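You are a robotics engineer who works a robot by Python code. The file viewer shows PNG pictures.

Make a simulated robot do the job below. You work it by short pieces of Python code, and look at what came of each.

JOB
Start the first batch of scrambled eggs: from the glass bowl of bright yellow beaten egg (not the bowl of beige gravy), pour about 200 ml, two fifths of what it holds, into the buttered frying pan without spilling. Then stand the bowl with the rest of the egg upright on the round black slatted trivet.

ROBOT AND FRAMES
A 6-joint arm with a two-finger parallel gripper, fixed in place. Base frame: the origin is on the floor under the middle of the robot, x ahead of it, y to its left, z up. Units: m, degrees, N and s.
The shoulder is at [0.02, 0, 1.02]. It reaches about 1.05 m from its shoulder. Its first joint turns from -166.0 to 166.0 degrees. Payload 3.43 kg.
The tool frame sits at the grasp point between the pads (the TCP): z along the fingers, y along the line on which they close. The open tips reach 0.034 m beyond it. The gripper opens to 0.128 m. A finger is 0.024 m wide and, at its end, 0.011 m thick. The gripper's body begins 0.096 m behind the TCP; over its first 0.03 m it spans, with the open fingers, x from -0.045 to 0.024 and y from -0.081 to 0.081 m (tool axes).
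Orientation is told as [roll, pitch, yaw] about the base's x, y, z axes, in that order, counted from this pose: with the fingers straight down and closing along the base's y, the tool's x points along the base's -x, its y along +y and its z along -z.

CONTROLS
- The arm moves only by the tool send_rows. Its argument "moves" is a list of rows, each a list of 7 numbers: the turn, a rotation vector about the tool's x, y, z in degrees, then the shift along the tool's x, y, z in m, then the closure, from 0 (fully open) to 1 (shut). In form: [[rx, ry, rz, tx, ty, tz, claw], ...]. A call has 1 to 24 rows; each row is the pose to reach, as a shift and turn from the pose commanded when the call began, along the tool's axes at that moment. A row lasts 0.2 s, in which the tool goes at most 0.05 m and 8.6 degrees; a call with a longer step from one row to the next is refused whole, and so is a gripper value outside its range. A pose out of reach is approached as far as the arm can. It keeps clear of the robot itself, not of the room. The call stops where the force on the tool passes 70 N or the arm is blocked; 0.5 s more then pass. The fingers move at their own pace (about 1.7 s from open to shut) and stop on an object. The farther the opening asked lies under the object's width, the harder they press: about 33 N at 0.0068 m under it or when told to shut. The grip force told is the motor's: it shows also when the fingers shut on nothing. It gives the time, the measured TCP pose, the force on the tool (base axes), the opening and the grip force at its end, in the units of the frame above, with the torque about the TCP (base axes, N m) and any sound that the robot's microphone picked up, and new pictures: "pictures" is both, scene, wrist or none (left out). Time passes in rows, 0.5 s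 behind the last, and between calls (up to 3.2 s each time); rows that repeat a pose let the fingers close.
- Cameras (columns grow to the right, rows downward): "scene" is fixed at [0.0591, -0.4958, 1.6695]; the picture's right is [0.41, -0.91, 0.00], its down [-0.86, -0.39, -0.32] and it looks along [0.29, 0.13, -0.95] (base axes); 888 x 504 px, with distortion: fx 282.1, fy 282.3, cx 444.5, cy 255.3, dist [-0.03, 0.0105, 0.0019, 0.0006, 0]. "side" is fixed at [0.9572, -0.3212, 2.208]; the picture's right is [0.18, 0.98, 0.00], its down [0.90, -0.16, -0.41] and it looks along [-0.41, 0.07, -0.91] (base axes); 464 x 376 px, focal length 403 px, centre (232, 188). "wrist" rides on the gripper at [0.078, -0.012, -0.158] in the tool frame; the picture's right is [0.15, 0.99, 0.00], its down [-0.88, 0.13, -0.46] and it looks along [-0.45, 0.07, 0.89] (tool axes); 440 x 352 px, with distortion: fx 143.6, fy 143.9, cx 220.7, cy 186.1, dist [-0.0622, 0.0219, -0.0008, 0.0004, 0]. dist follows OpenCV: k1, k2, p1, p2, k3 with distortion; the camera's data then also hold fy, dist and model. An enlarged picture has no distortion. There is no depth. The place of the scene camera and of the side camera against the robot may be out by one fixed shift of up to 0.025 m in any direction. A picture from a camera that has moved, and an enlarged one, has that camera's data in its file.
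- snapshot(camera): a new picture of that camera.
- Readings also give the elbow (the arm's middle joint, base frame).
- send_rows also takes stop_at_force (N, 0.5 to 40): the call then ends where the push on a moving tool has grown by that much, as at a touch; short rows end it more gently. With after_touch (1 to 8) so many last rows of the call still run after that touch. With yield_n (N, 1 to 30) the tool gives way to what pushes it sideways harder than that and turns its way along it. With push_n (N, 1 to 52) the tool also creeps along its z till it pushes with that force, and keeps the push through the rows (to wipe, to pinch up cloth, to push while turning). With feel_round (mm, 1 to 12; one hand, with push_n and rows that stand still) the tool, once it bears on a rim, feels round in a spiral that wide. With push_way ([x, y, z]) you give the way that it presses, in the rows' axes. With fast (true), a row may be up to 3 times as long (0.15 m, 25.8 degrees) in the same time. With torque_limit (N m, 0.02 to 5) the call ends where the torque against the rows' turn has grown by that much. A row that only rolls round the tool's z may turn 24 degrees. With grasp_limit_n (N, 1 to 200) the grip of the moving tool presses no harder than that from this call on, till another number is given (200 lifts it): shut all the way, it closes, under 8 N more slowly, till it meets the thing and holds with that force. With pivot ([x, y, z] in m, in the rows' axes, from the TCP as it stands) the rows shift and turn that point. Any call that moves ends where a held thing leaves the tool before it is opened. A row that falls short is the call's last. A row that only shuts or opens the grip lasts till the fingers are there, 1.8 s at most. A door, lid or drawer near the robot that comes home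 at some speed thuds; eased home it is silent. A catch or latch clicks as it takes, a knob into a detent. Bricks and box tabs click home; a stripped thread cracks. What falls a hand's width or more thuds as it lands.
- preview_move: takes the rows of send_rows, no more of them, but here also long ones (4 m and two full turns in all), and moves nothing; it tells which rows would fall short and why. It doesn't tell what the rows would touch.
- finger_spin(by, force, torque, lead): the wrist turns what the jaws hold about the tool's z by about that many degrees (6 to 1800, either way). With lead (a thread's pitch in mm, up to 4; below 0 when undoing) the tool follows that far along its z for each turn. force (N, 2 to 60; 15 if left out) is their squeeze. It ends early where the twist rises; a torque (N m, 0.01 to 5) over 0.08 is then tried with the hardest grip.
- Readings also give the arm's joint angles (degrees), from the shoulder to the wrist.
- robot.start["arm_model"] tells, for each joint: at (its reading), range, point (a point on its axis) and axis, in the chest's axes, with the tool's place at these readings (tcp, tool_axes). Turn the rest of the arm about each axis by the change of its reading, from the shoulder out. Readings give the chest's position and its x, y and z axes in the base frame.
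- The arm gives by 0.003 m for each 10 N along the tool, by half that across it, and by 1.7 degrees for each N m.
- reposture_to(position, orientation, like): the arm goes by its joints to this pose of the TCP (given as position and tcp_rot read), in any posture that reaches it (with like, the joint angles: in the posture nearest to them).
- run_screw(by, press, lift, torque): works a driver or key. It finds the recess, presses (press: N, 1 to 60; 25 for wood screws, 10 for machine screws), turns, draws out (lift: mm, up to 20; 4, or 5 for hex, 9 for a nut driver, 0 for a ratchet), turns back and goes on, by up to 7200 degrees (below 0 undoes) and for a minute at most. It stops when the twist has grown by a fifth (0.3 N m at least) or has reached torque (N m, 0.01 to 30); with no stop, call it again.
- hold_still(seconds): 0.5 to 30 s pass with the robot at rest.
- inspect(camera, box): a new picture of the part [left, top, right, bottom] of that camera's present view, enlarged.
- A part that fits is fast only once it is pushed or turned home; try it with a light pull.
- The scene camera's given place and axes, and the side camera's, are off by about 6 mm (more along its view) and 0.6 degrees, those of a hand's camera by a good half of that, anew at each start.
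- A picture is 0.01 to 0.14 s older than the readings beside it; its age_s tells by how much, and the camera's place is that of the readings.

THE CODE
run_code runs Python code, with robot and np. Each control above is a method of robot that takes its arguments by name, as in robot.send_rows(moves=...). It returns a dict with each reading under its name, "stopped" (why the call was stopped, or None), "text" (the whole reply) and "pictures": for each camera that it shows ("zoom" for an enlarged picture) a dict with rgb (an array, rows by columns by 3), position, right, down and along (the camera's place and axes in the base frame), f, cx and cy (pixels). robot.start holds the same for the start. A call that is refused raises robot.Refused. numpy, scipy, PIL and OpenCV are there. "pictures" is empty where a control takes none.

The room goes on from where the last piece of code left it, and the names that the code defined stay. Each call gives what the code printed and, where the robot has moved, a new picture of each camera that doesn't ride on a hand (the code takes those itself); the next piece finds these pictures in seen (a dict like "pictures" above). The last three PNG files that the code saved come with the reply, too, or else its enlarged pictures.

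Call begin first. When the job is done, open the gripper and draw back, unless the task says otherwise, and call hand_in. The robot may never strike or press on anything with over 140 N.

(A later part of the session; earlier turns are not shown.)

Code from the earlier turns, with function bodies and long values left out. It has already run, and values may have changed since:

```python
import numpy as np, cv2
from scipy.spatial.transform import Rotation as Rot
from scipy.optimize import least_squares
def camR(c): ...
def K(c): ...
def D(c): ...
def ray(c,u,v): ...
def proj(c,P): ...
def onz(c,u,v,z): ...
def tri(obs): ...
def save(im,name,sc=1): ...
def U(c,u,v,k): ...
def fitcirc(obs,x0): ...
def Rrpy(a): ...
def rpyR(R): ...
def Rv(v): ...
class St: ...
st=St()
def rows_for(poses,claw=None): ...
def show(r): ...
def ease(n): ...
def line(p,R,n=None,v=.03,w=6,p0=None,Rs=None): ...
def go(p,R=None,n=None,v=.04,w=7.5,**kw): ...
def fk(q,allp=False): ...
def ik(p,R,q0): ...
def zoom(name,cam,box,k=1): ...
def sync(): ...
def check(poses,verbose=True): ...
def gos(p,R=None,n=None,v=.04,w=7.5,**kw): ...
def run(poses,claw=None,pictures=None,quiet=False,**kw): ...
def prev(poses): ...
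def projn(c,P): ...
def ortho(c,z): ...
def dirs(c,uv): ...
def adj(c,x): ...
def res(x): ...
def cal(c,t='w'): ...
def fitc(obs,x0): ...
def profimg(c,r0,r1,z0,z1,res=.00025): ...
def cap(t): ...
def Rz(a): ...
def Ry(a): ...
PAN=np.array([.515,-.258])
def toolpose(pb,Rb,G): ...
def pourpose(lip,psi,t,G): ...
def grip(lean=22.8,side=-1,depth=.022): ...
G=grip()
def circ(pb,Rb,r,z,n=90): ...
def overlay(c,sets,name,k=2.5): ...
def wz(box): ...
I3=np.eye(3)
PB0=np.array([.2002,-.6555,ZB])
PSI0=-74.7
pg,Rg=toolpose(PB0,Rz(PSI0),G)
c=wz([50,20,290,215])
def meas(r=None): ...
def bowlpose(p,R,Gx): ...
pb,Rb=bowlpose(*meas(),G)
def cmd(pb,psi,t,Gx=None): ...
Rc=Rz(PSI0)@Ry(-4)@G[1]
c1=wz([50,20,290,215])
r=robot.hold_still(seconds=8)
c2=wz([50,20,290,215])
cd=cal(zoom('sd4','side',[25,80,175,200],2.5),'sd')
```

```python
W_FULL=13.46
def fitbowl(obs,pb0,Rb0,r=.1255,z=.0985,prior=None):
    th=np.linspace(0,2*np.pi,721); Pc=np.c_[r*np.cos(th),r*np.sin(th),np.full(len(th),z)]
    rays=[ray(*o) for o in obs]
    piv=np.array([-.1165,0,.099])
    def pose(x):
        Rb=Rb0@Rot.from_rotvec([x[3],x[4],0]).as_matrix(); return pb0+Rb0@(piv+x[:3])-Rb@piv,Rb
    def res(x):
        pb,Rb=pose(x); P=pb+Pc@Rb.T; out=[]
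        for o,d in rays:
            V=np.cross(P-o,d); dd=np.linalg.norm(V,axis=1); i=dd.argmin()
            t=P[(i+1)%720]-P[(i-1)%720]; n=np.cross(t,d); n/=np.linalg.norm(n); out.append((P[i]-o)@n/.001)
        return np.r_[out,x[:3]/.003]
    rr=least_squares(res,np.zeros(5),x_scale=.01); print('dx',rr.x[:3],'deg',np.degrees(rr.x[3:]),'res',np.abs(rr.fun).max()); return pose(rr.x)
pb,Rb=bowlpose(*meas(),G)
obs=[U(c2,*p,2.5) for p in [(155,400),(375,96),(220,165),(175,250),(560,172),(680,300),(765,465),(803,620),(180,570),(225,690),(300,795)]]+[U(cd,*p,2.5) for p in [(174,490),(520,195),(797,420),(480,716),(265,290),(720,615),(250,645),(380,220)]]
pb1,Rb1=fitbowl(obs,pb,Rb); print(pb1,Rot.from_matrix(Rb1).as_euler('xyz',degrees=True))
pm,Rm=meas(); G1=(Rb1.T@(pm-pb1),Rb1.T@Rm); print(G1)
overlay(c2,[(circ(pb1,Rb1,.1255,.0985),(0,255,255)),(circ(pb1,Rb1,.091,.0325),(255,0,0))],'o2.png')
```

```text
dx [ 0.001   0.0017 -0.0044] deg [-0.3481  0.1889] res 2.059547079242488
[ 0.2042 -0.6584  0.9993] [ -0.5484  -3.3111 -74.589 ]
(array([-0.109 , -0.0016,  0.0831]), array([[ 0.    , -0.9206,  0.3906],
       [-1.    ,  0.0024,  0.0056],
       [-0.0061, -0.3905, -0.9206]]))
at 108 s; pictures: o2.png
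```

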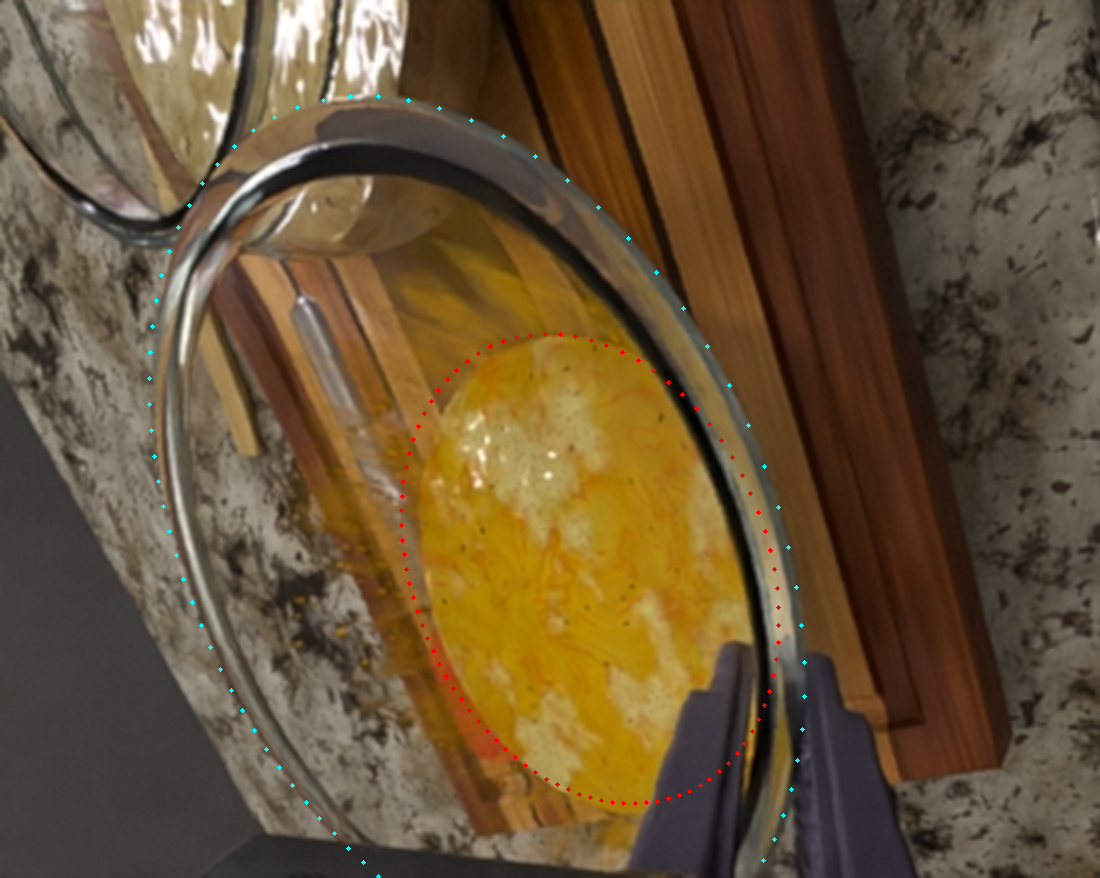

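```python
G=G1
def bline(a,b,n):
    a=np.array(a,float);b=np.array(b,float)
    return [cmd((a+(b-a)*t)[:3],*(a+(b-a)*t)[3:]) for t in ease(n)]
def safe(L,**kw):
    assert check(L)<2e-3
    t=prev(L); assert 'every row is in reach' in t
    return run(L,**kw)
B1=[.2045,-.650,1.125,-74.7,2]
r=safe(line(*cmd(B1[:3],*B1[3:]),n=16))
B2=[.41,-.43,1.125,-85,2]
r=safe(bline(B1,B2,22))
print(bowlpose(*meas(),G)[0])
c=wz([50,20,290,215]); pb,Rb=bowlpose(*meas(),G)
overlay(c,[(circ(pb,Rb,.1255,.0985),(0,255,255)),(circ(pb,Rb,.091,.0325),(255,0,0))],'o2.png')
```

```text
worst 0.0 min [ 74.   4.   0.  85.  -0.  41. -90.] max [ 75.   6.   0. 107.   0.  68. -90.] maxstep 3.1
every row is in reach
{'time': 111.3, 'position': [0.1759, -0.5465, 1.2127], 'tcp_rot': [-20.8, -0.5, 15.4], 'contact_force': [-0.1, -0.9, -13.1], 'moment': [1.37, 0.36, 0.02], 'finger_gap': 0.0133, 'grasp_force': 32.4, 'joint angles': [74.3, 5.5, 0.0, 85.2, 0.5, 68.6, -89.8], 'stopped': None}
worst 0.0 min [ 32.  -3.   0.  85. -17.  68. -89.] max [ 74.   5.   0.  94.   0.  76. -35.] maxstep 4.8
every row is in reach
{'time': 116.1, 'position': [0.4007, -0.3231, 1.2116], 'tcp_rot': [-20.6, -0.4, 5.3], 'contact_force': [-0.8, 0.7, -13.1], 'moment': [1.48, 0.17, -0.01], 'finger_gap': 0.0133, 'grasp_force': 32.5, 'joint angles': [32.4, -0.6, 0.0, 92.1, -16.5, 75.8, -35.4], 'stopped': None}
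[ 0.4121 -0.4279  1.124 ]
at 116 s; pictures: scene, side, o2.png
```

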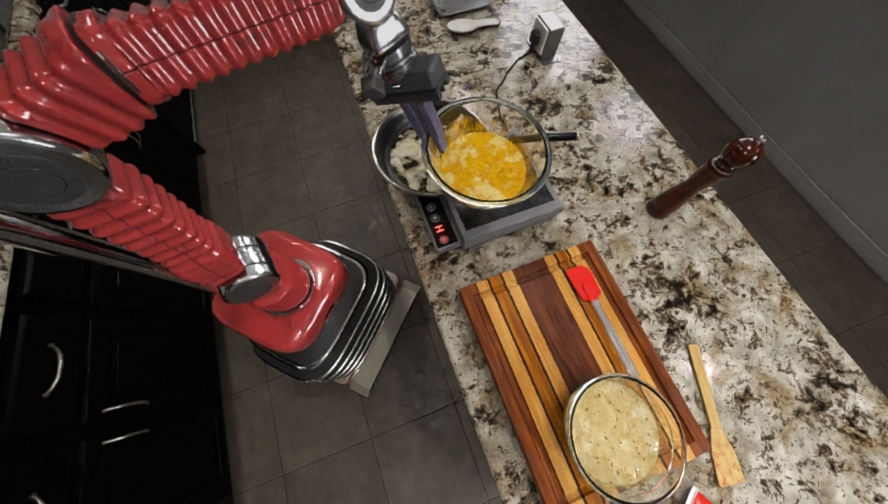

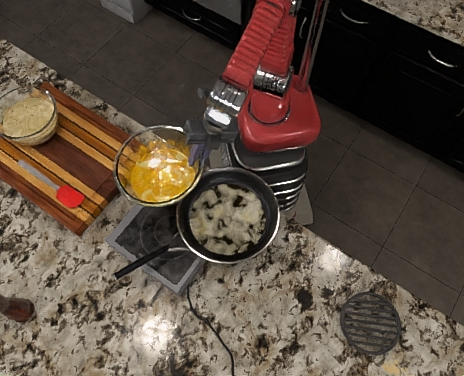

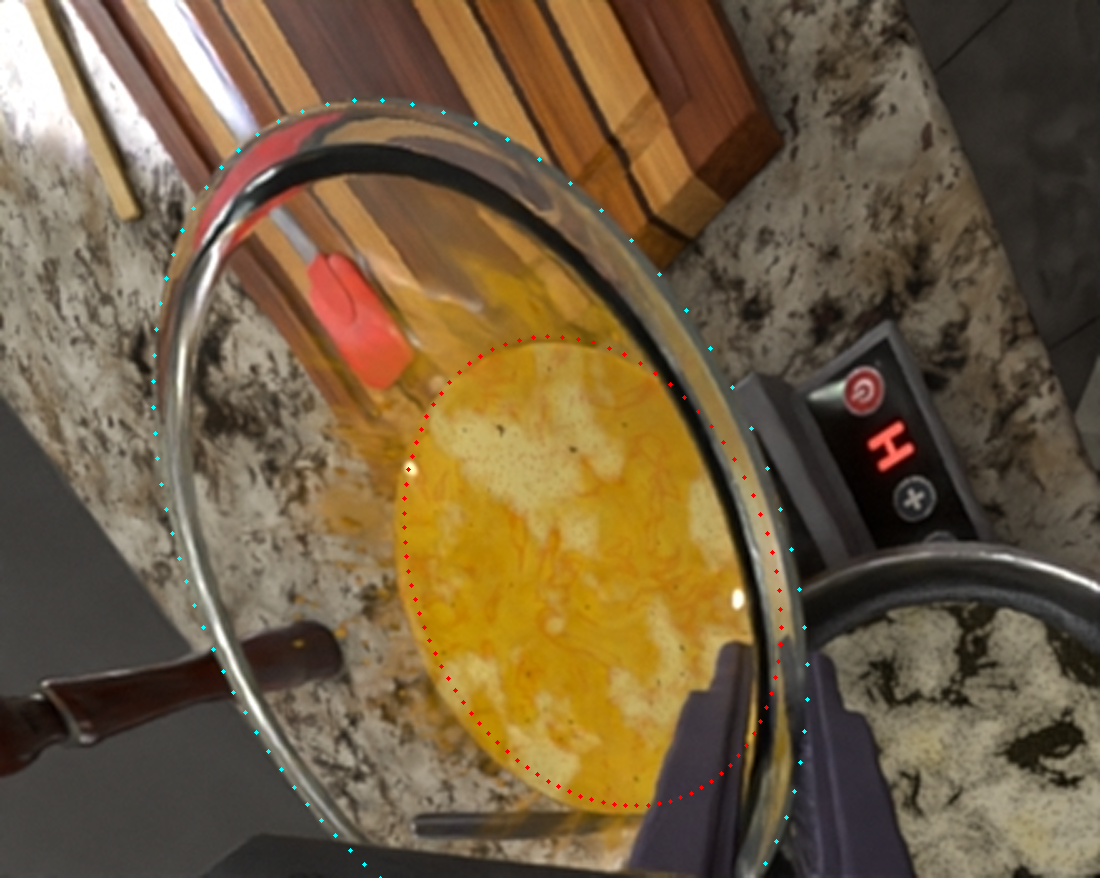

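```python
PSI=-105.
oz=np.array([0,.002,.008,.018,.028,.038,.048,.058,.078,.095,.095,.103]); orr=np.array([.045,.058,.074,.0845,.0915,.0975,.1025,.1062,.1105,.1135,.1245,.1245])
OUT=np.vstack([circ(np.zeros(3),I3,a,b,72) for a,b in zip(orr,oz)])
LIP=np.array([.1245,0,.099]); fw=np.array([np.cos(np.radians(PSI)),np.sin(np.radians(PSI))])
LXY=PAN+fw*.005
def bp(t):
    Rb=Rz(PSI)@Ry(t); low=np.interp(t,[0,25,40,60],[1.10,1.078,1.062,1.062])
    pb=np.r_[LXY-(Rb@LIP)[:2],0]; pb[2]=low-(OUT@Rb.T)[:,2].min(); return pb
def pp(t): return cmd(bp(t),PSI,t)
for t in (0,25,35,40,47,55):
    Rb=Rz(PSI)@Ry(t); P=bp(t)+OUT@Rb.T; rimP=circ(np.r_[PAN,0],I3,.155,1.044,120)
    print(t,bp(t),'lip',bp(t)+Rb@LIP,'clear',np.linalg.norm(P[:,None]-rimP[None],axis=2).min().round(3))
B3=[*bp(2)[:2],1.115,PSI,2]
r=safe(bline(B2,B3,22))
r=safe(bline(B3,[*bp(25),PSI,25],22)); T=25
r=robot.hold_still(seconds=8); print(r['mean force'],r['moment'],r['finger_gap']); st.last=r
def state():
    pb,Rb=bowlpose(*meas(),G); print('tilt',Rot.from_matrix(Rb).as_euler('xyz',degrees=True).round(1),'lip',pb+Rb@LIP); return pb,Rb
pb,Rb=state()
c=wz([50,20,290,215])
overlay(c,[(circ(pb,Rb,.1255,.0985),(0,255,255))],'o2.png')
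zoom('sc5','scene',[350,40,560,220],1.25); zoom('sd5','side',[160,140,330,290],2.5)
```

```text
0 [ 0.5459 -0.1426  1.1   ] lip [ 0.5137 -0.2628  1.199 ] clear 0.056
25 [ 0.5537 -0.1134  1.102 ] lip [ 0.5137 -0.2628  1.1391] clear 0.053
35 [ 0.5548 -0.1095  1.1032] lip [ 0.5137 -0.2628  1.1129] clear 0.047
40 [ 0.5549 -0.1092  1.1034] lip [ 0.5137 -0.2628  1.0992] clear 0.044
47 [ 0.5544 -0.1109  1.1115] lip [ 0.5137 -0.2628  1.088 ] clear 0.046
55 [ 0.5532 -0.1155  1.1209] lip [ 0.5137 -0.2628  1.0757] clear 0.05
worst 0.0 min [ -5.  -1.   0.  67. -21.  76. -35.] max [ 32.  21.   0.  92. -17.  99.  18.] maxstep 4.7
every row is in reach
{'time': 121.6, 'position': [0.5738, -0.0335, 1.2043], 'tcp_rot': [-20.9, -0.2, -14.9], 'contact_force': [0.2, -0.1, -14.2], 'moment': [1.45, -0.39, 0.03], 'finger_gap': 0.0133, 'grasp_force': 32.9, 'joint angles': [-5.2, 20.8, 0.0, 66.1, -19.9, 99.8, 17.8], 'stopped': None}
worst 0.0 min [ -5.  17.   0.  66. -20.  96.   9.] max [ 6. 21.  0. 67.  2. 99. 18.] maxstep 1.9
every row is in reach
{'time': 126.2, 'position': [0.5697, -0.0497, 1.2265], 'tcp_rot': [1.9, -0.3, -15.3], 'contact_force': [0.5, -0.4, -13.6], 'moment': [1.26, -0.33, -0.02], 'finger_gap': 0.0132, 'grasp_force': 33.0, 'joint angles': [6.1, 17.0, 0.0, 65.7, 1.9, 96.7, 9.5], 'stopped': None}
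[0.04, -0.01, -13.54] [1.23, -0.32, 0.01] 0.0132
tilt [   0.1   25.  -105.2] lip [ 0.514  -0.2608  1.1421]
sc5 (505, 888, 3) 771.4 414.9 601.1
sd5 (376, 464, 3) 1010.6 199.4 120.3
at 134 s; pictures: scene, side, o2.png, sc5.png, sd5.png
```

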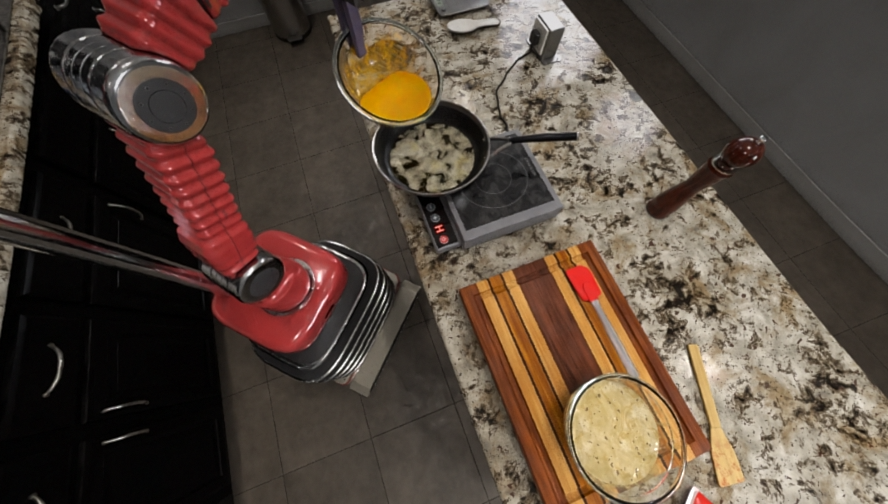

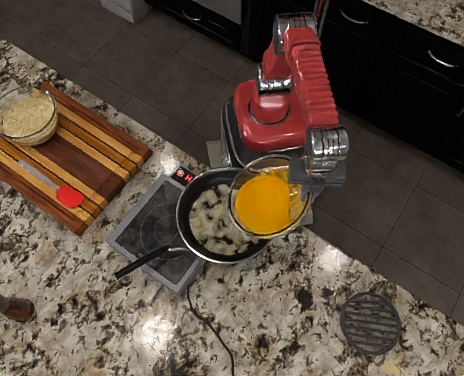

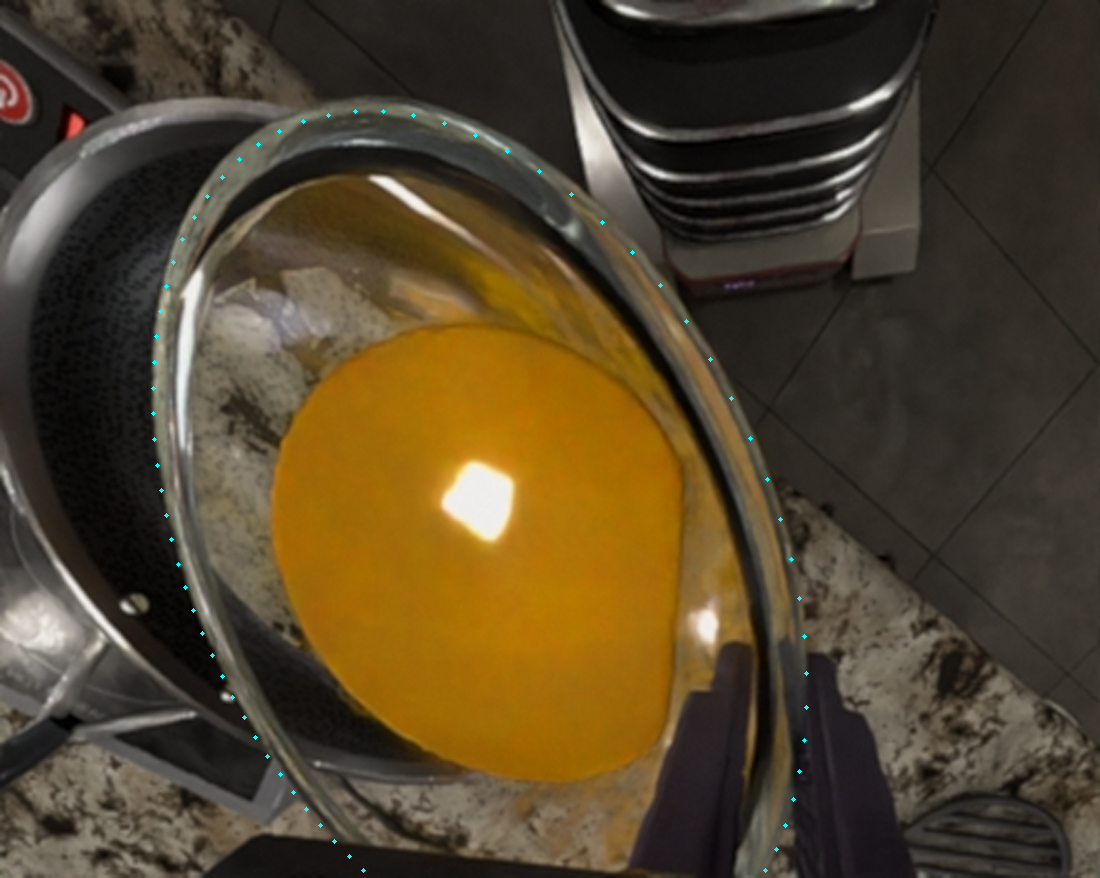

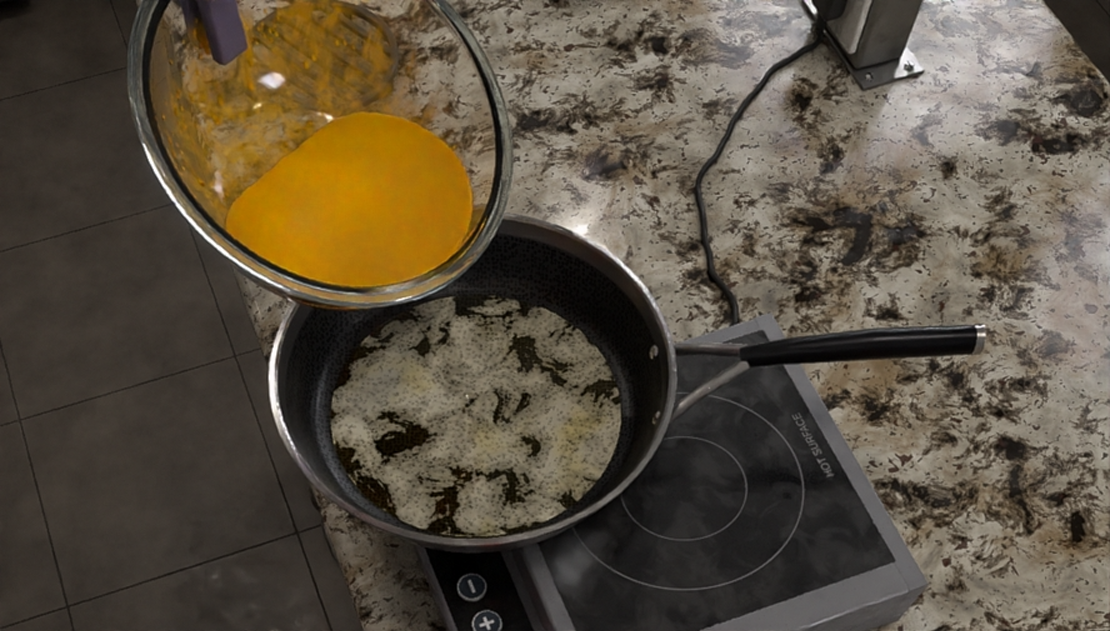

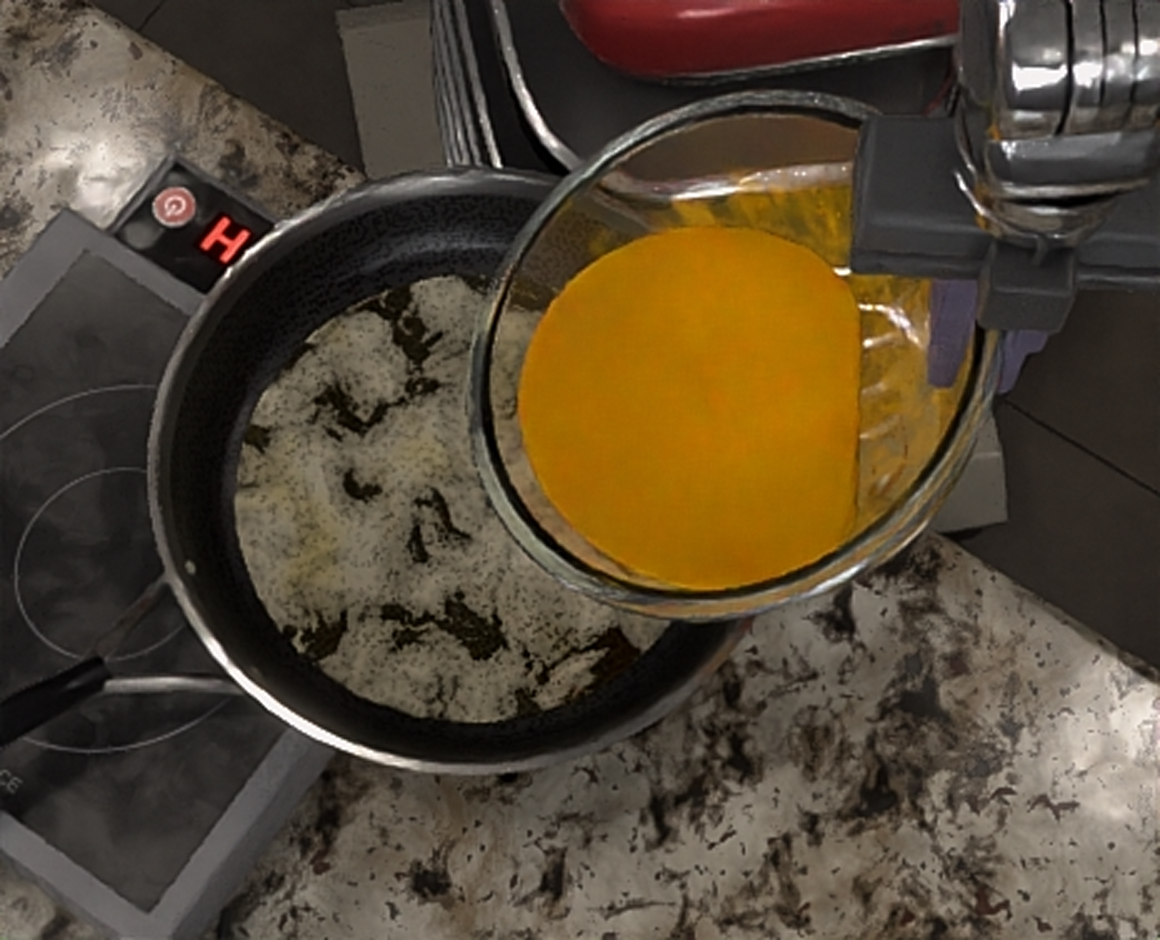

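```python
def bp(t):
    Rb=Rz(PSI)@Ry(t); low=np.interp(t,[0,25,38,60],[1.10,1.078,1.05,1.05])
    pb=np.r_[LXY-(Rb@LIP)[:2],0]; pb[2]=low-(OUT@Rb.T)[:,2].min(); return pb
def tilt(t,n):
    global T
    L=[pp(T+(t-T)*a) for a in ease(n)]; assert check(L,False)<2e-3
    r=run(L,quiet=True); T=t; return r
def weigh(sec):
    r=robot.hold_still(seconds=sec); st.last=r; w=-r['mean force'][2]
    print('t',r['time'],'T',T,'F',r['mean force'],'M',r['moment'],'gap',r['finger_gap'], [l for l in r['text'].split('\n') if 'ound' in l or 'hear' in l]); return w
tilt(34,16); weigh(2); WB=[weigh(10),weigh(10)]; state()
save(wz([50,20,290,215])['rgb'],'a.png',2)
tilt(41,16); 
zoom('sc5','scene',[350,40,560,220],1.25)
for i in range(3): weigh(2)
state(); zoom('sd5','side',[160,140,330,290],2.5)
```

```text
t 139.7 T 34 F [-0.02, -0.17, -13.46] M [1.11, -0.29, 0.01] gap 0.0132 []
t 149.7 T 34 F [0.04, -0.06, -13.56] M [1.12, -0.32, 0.01] gap 0.0132 []
t 159.7 T 34 F [0.04, 0.09, -13.44] M [1.14, -0.28, -0.01] gap 0.0132 []
tilt [  -0.3   34.  -105.2] lip [ 0.5132 -0.2605  1.1083]
sc5 (505, 888, 3) 771.4 414.9 601.1
t 166.3 T 41 F [0.0, -0.1, -12.73] M [0.92, -0.24, -0.01] gap 0.0132 []
t 168.4 T 41 F [-0.01, -0.1, -12.58] M [0.91, -0.26, 0.01] gap 0.0132 []
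t 170.4 T 41 F [0.14, -0.04, -12.36] M [0.86, -0.24, 0.0] gap 0.0132 []
tilt [  -0.2   41.4 -105.1] lip [ 0.5135 -0.2611  1.0858]
sd5 (376, 464, 3) 1010.6 199.4 120.3
at 170 s; pictures: scene, side, a.png, sc5.png, sd5.png
```

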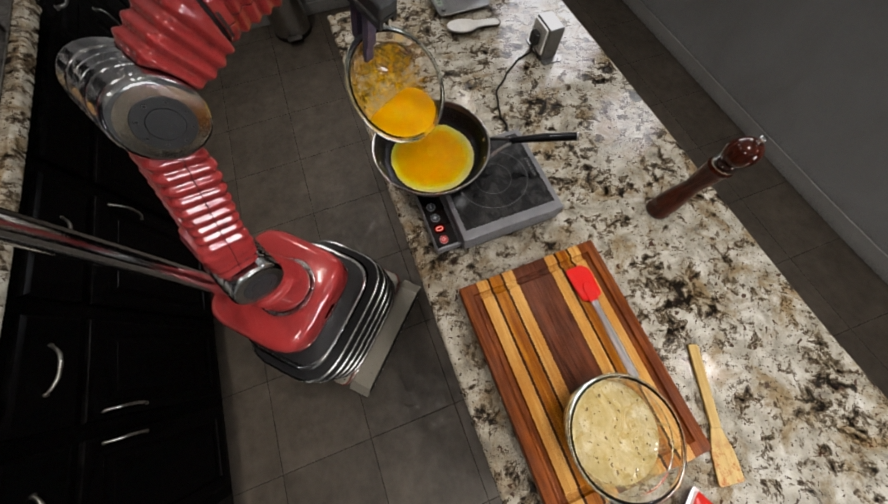

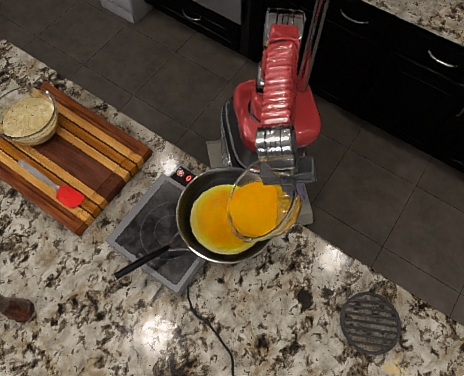

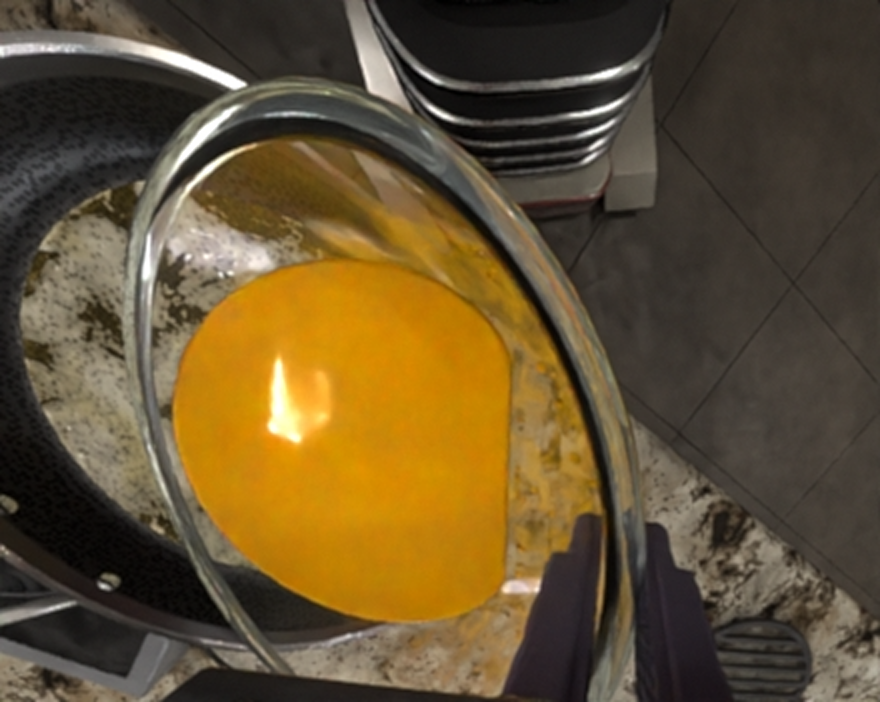

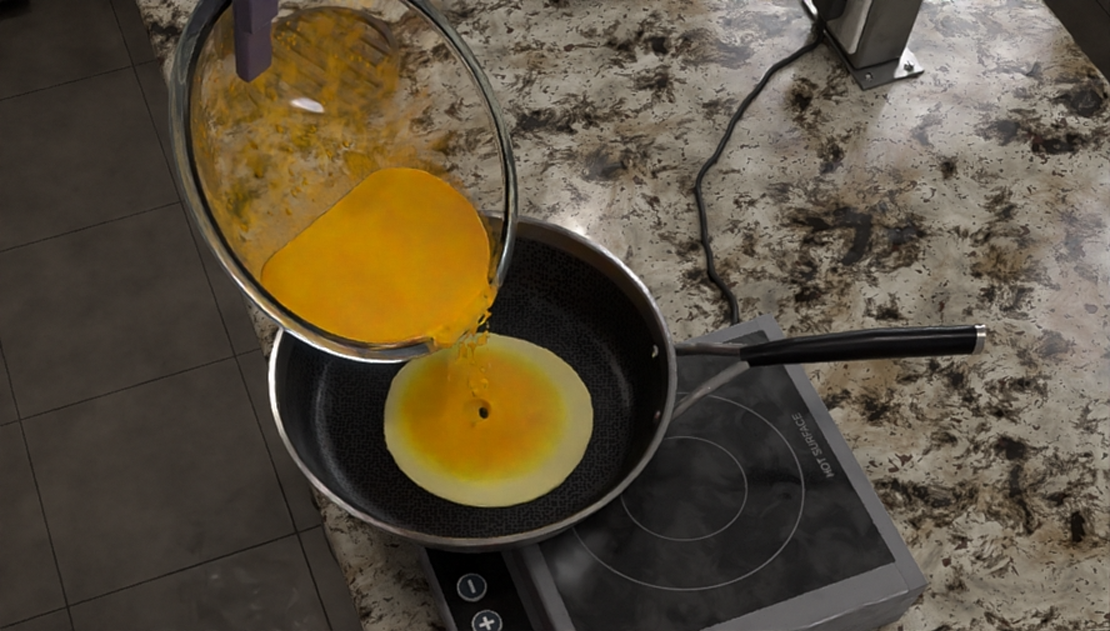

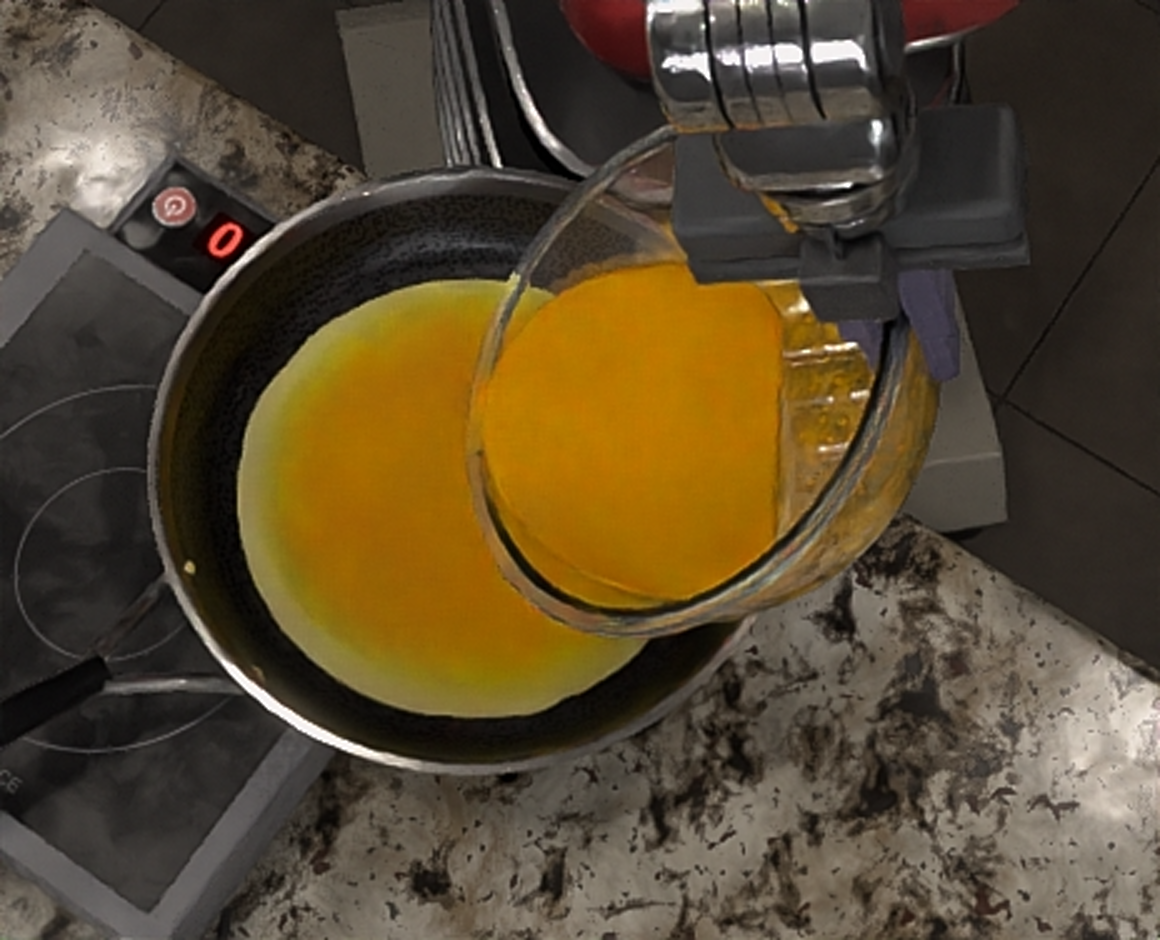

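```python
W0=13.49
w=weigh(3)
tilt(43,8)
for i in range(3): w=weigh(3)
print('ml',(W0-w)/.0101); state()
zoom('sc5','scene',[350,40,560,220],1.25)
```

```text
t 176.6 T 41 F [0.16, 0.11, -12.38] M [0.89, -0.24, 0.02] gap 0.0132 []
t 181.5 T 43 F [0.07, 0.12, -12.2] M [0.82, -0.22, 0.04] gap 0.0132 []
t 184.5 T 43 F [0.01, 0.14, -12.04] M [0.83, -0.22, -0.02] gap 0.0132 []
t 187.5 T 43 F [-0.11, 0.04, -12.04] M [0.84, -0.17, 0.04] gap 0.0132 []
ml 143.56435643564367
tilt [  -0.1   43.2 -105.1] lip [ 0.5131 -0.2614  1.0836]
sc5 (505, 888, 3) 771.4 414.9 601.1
at 188 s; pictures: scene, side, sc5.png
```

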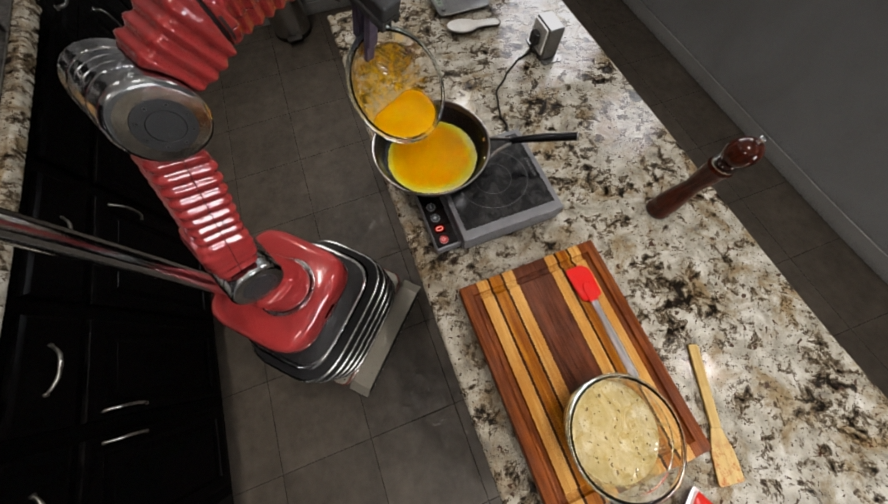

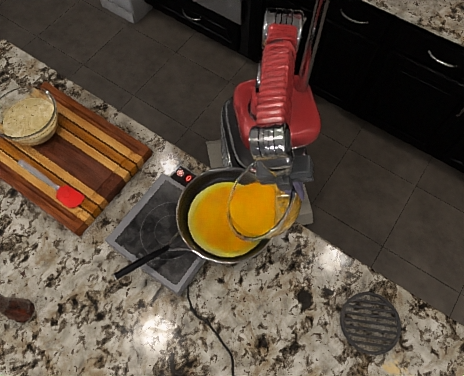

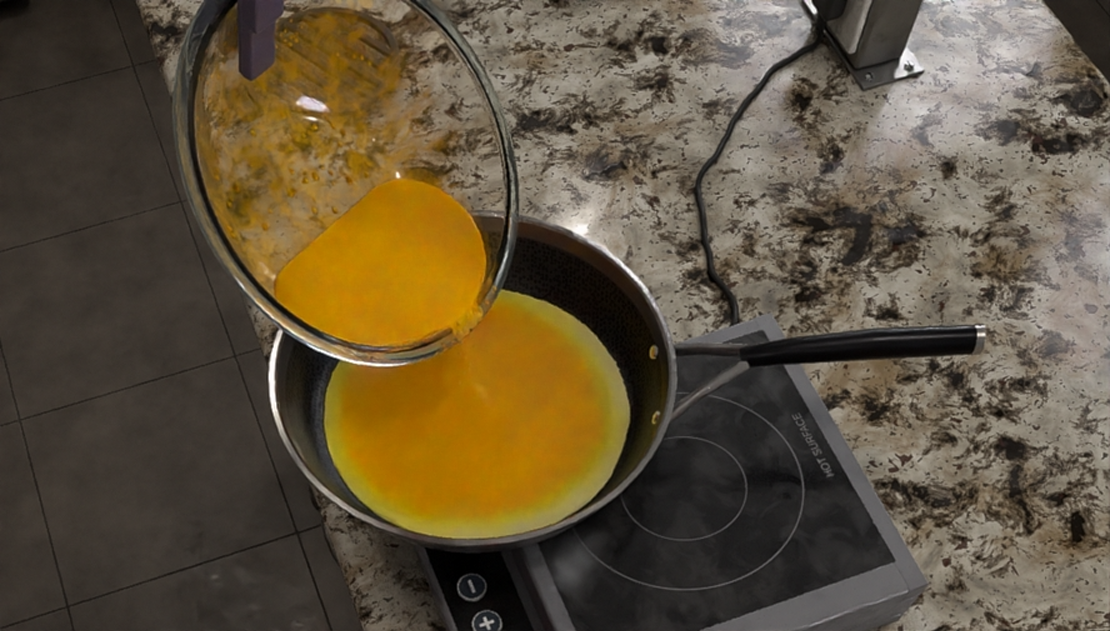

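```python
tilt(44.7,8)
weigh(4); w=weigh(6)
print('ml',(W0-w)/.0101); state()
zoom('sc5','scene',[350,40,560,220],1.25)
```

```text
t 196.2 T 44.7 F [-0.01, -0.06, -11.76] M [0.73, -0.18, 0.01] gap 0.0132 []
t 202.2 T 44.7 F [-0.13, -0.09, -11.72] M [0.73, -0.21, -0.04] gap 0.0132 []
ml 175.24752475247521
tilt [  -0.5   44.6 -105.3] lip [ 0.5128 -0.2622  1.081 ]
sc5 (505, 888, 3) 771.4 414.9 601.1
at 202 s; pictures: scene, side, sc5.png
```

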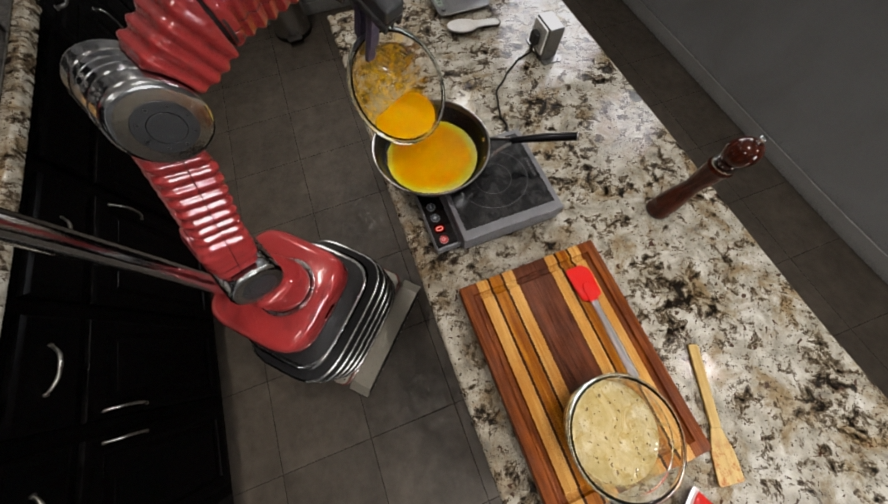

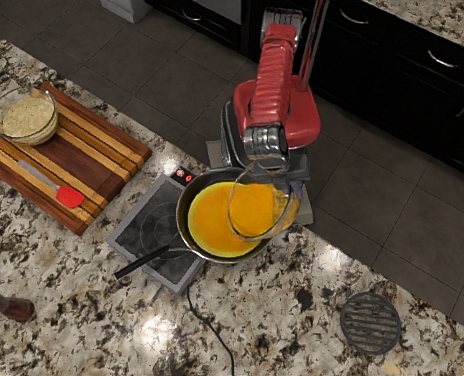

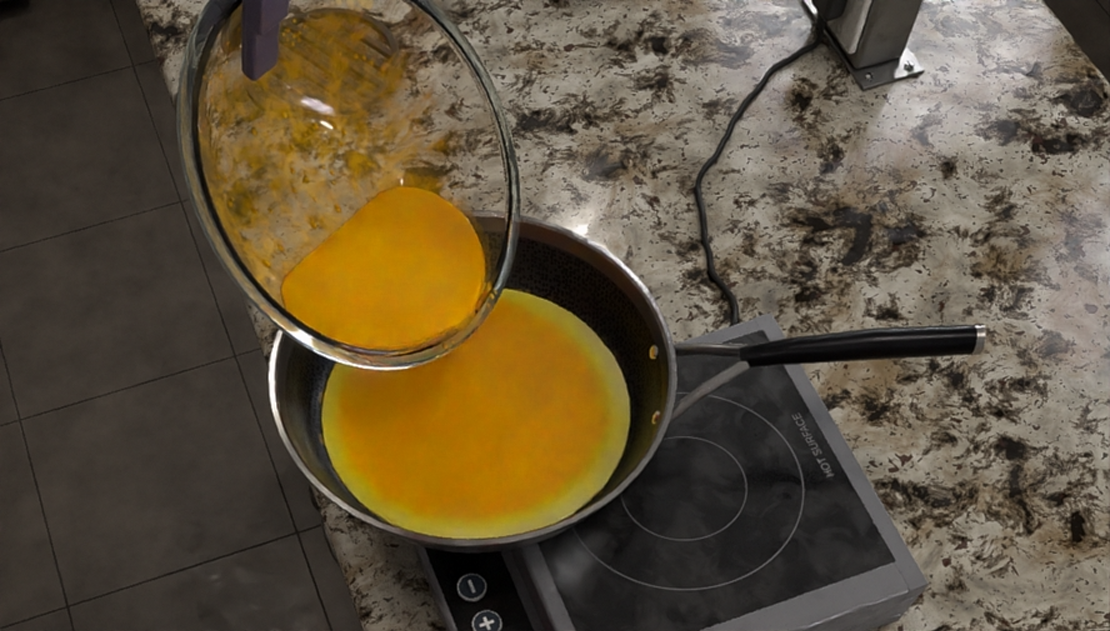

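```python
tilt(45.7,8)
weigh(4); w=weigh(5); state()
tilt(34,16); weigh(1.5)
ws=[weigh(10),weigh(10)]
print('ml',(W0-np.mean(ws))/.0101); state()
zoom('sc5','scene',[350,40,560,220],1.25)
c=wz([50,20,290,215]); pb,Rb=bowlpose(*meas(),G)
overlay(c,[(circ(pb,Rb,.1255,.0985),(0,255,255))],'o2.png')
```

```text
t 207.8 T 45.7 F [-0.01, -0.07, -11.48] M [0.68, -0.22, 0.02] gap 0.0132 []
t 212.8 T 45.7 F [-0.03, -0.01, -11.43] M [0.69, -0.19, 0.02] gap 0.0132 []
tilt [  -0.5   45.7 -105.4] lip [ 0.5134 -0.2609  1.079 ]
t 217.8 T 34 F [0.01, 0.12, -11.13] M [0.93, -0.24, 0.02] gap 0.0132 []
t 227.8 T 34 F [-0.07, -0.01, -11.44] M [0.89, -0.22, -0.01] gap 0.0132 []
t 237.8 T 34 F [0.03, 0.02, -11.47] M [0.92, -0.22, -0.01] gap 0.0132 []
ml 201.48514851485152
tilt [  -0.3   34.5 -105.4] lip [ 0.5132 -0.2609  1.1065]
sc5 (505, 888, 3) 771.4 414.9 601.1
at 238 s; pictures: scene, side, sc5.png, o2.png
```

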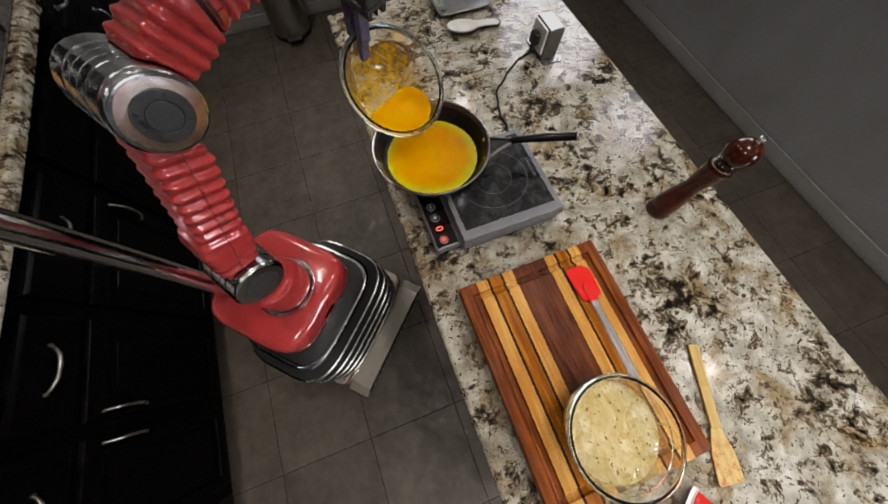

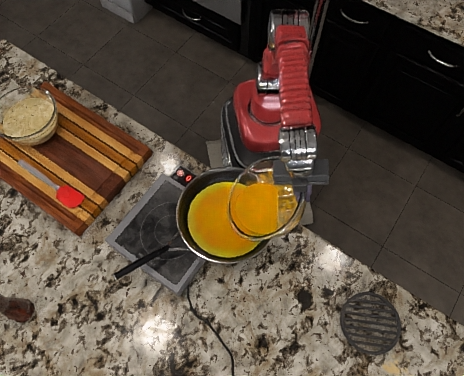

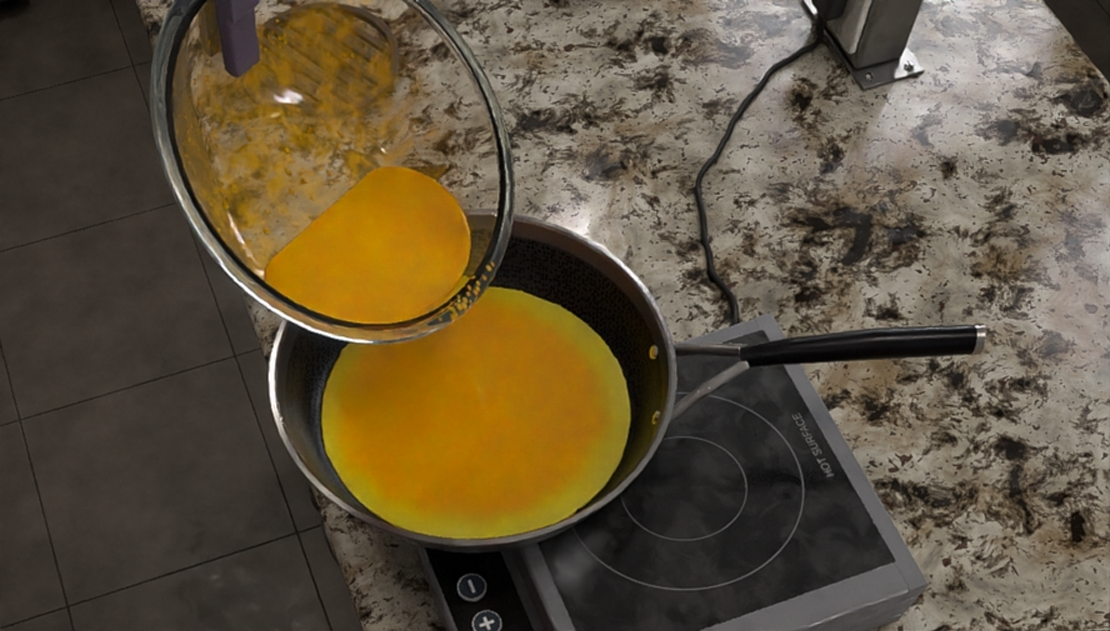

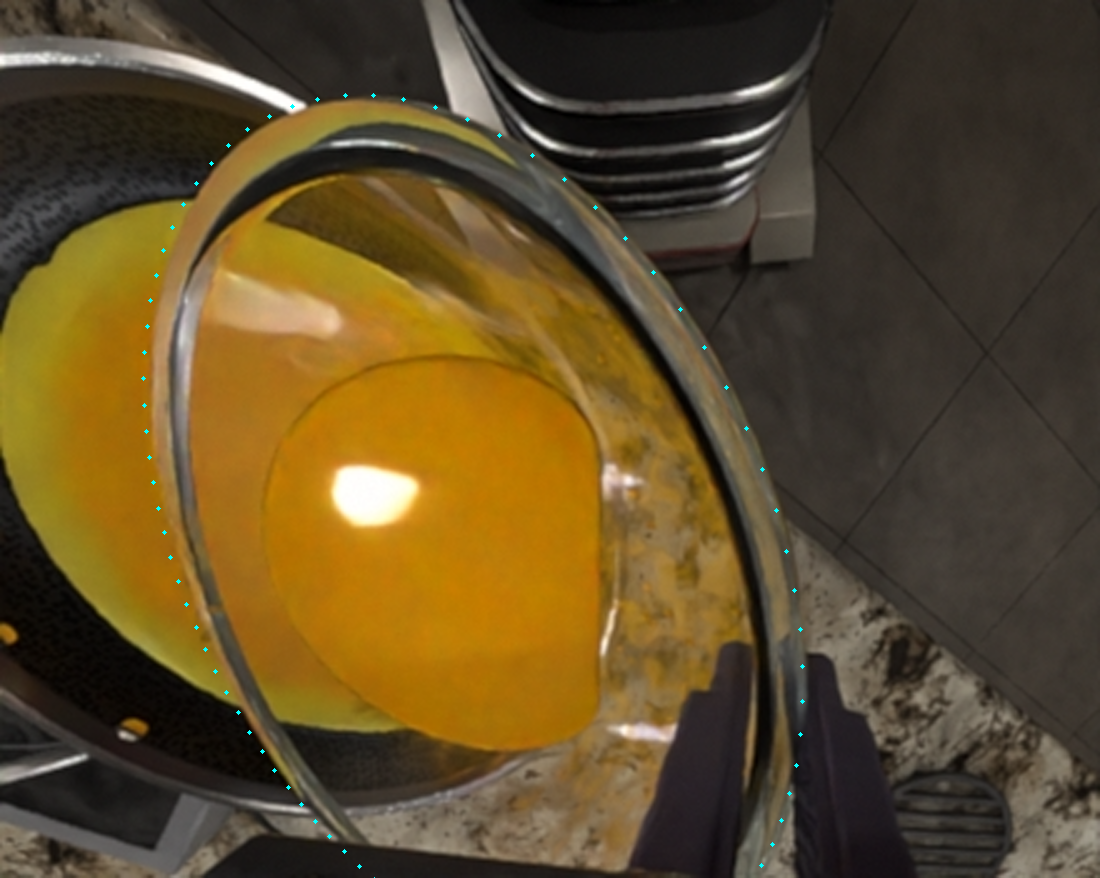

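```python
tilt(1,24); weigh(2)
TV=np.array([.8983,.1106])
Ba=[*bp(1),PSI,1]; Bb=[.72,-.01,1.085,-55,1]; Bc=[*TV,1.0,0,0.5]
r=safe(bline(Ba,Bb,24))
r=safe(bline(Bb,Bc,24))
weigh(2); pb,Rb=state(); print(pb)
c=wz([50,20,290,215])
overlay(c,[(circ(pb,Rb,.1255,.0985),(0,255,255)),(circ(np.r_[TV,.929],I3,.09,0),(255,0,0))],'o2.png')
cd=cal(zoom('sd6','side',[290,240,464,376],2.5),'sd'); cs=cal(zoom('sc6','scene',[320,0,480,100],1.25),'sc')
```

```text
t 245.4 T 1 F [-0.01, 0.01, -11.71] M [1.23, -0.33, -0.02] gap 0.0132 []
worst 0.0 min [-15.  20.   0.  66. -22.  82. -19.] max [ -5.  24.   0.  70. -21.  97.  19.] maxstep 3.0
every row is in reach
{'time': 250.9, 'position': [0.656, 0.0795, 1.1738], 'tcp_rot': [-21.6, -0.2, 35.0], 'contact_force': [-0.3, 0.0, -11.8], 'moment': [1.02, 0.67, 0.02], 'finger_gap': 0.0132, 'grasp_force': 32.9, 'joint angles': [-14.9, 24.4, 0.0, 65.2, -20.3, 82.8, -18.9], 'stopped': None}
worst 0.0 min [-15.  24.   0.  56. -21.  63. -80.] max [ -9.  38.   0.  68.  -3.  82. -19.] maxstep 4.9
every row is in reach
{'time': 256.6, 'position': [0.7888, 0.1109, 1.0869], 'tcp_rot': [-22.1, -0.4, 89.9], 'contact_force': [0.5, 0.0, -11.5], 'moment': [0.08, 1.28, 0.01], 'finger_gap': 0.0132, 'grasp_force': 33.3, 'joint angles': [-9.2, 38.4, 0.0, 55.3, -3.5, 64.4, -79.7], 'stopped': None}
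t 258.6 T 1 F [-0.11, -0.02, -11.37] M [0.01, 1.26, 0.0] gap 0.0132 []
tilt [ 0.2  0.9 -0.1] lip [1.0225 0.112  1.099 ]
[0.8965 0.1124 1.002 ]
sd6 (376, 464, 3) 1075.1 -154.7 -125.3
sc6 (505, 888, 3) 1356.3 664.2 1259.8
at 259 s; pictures: scene, side, o2.png, sd6.png, sc6.png
```

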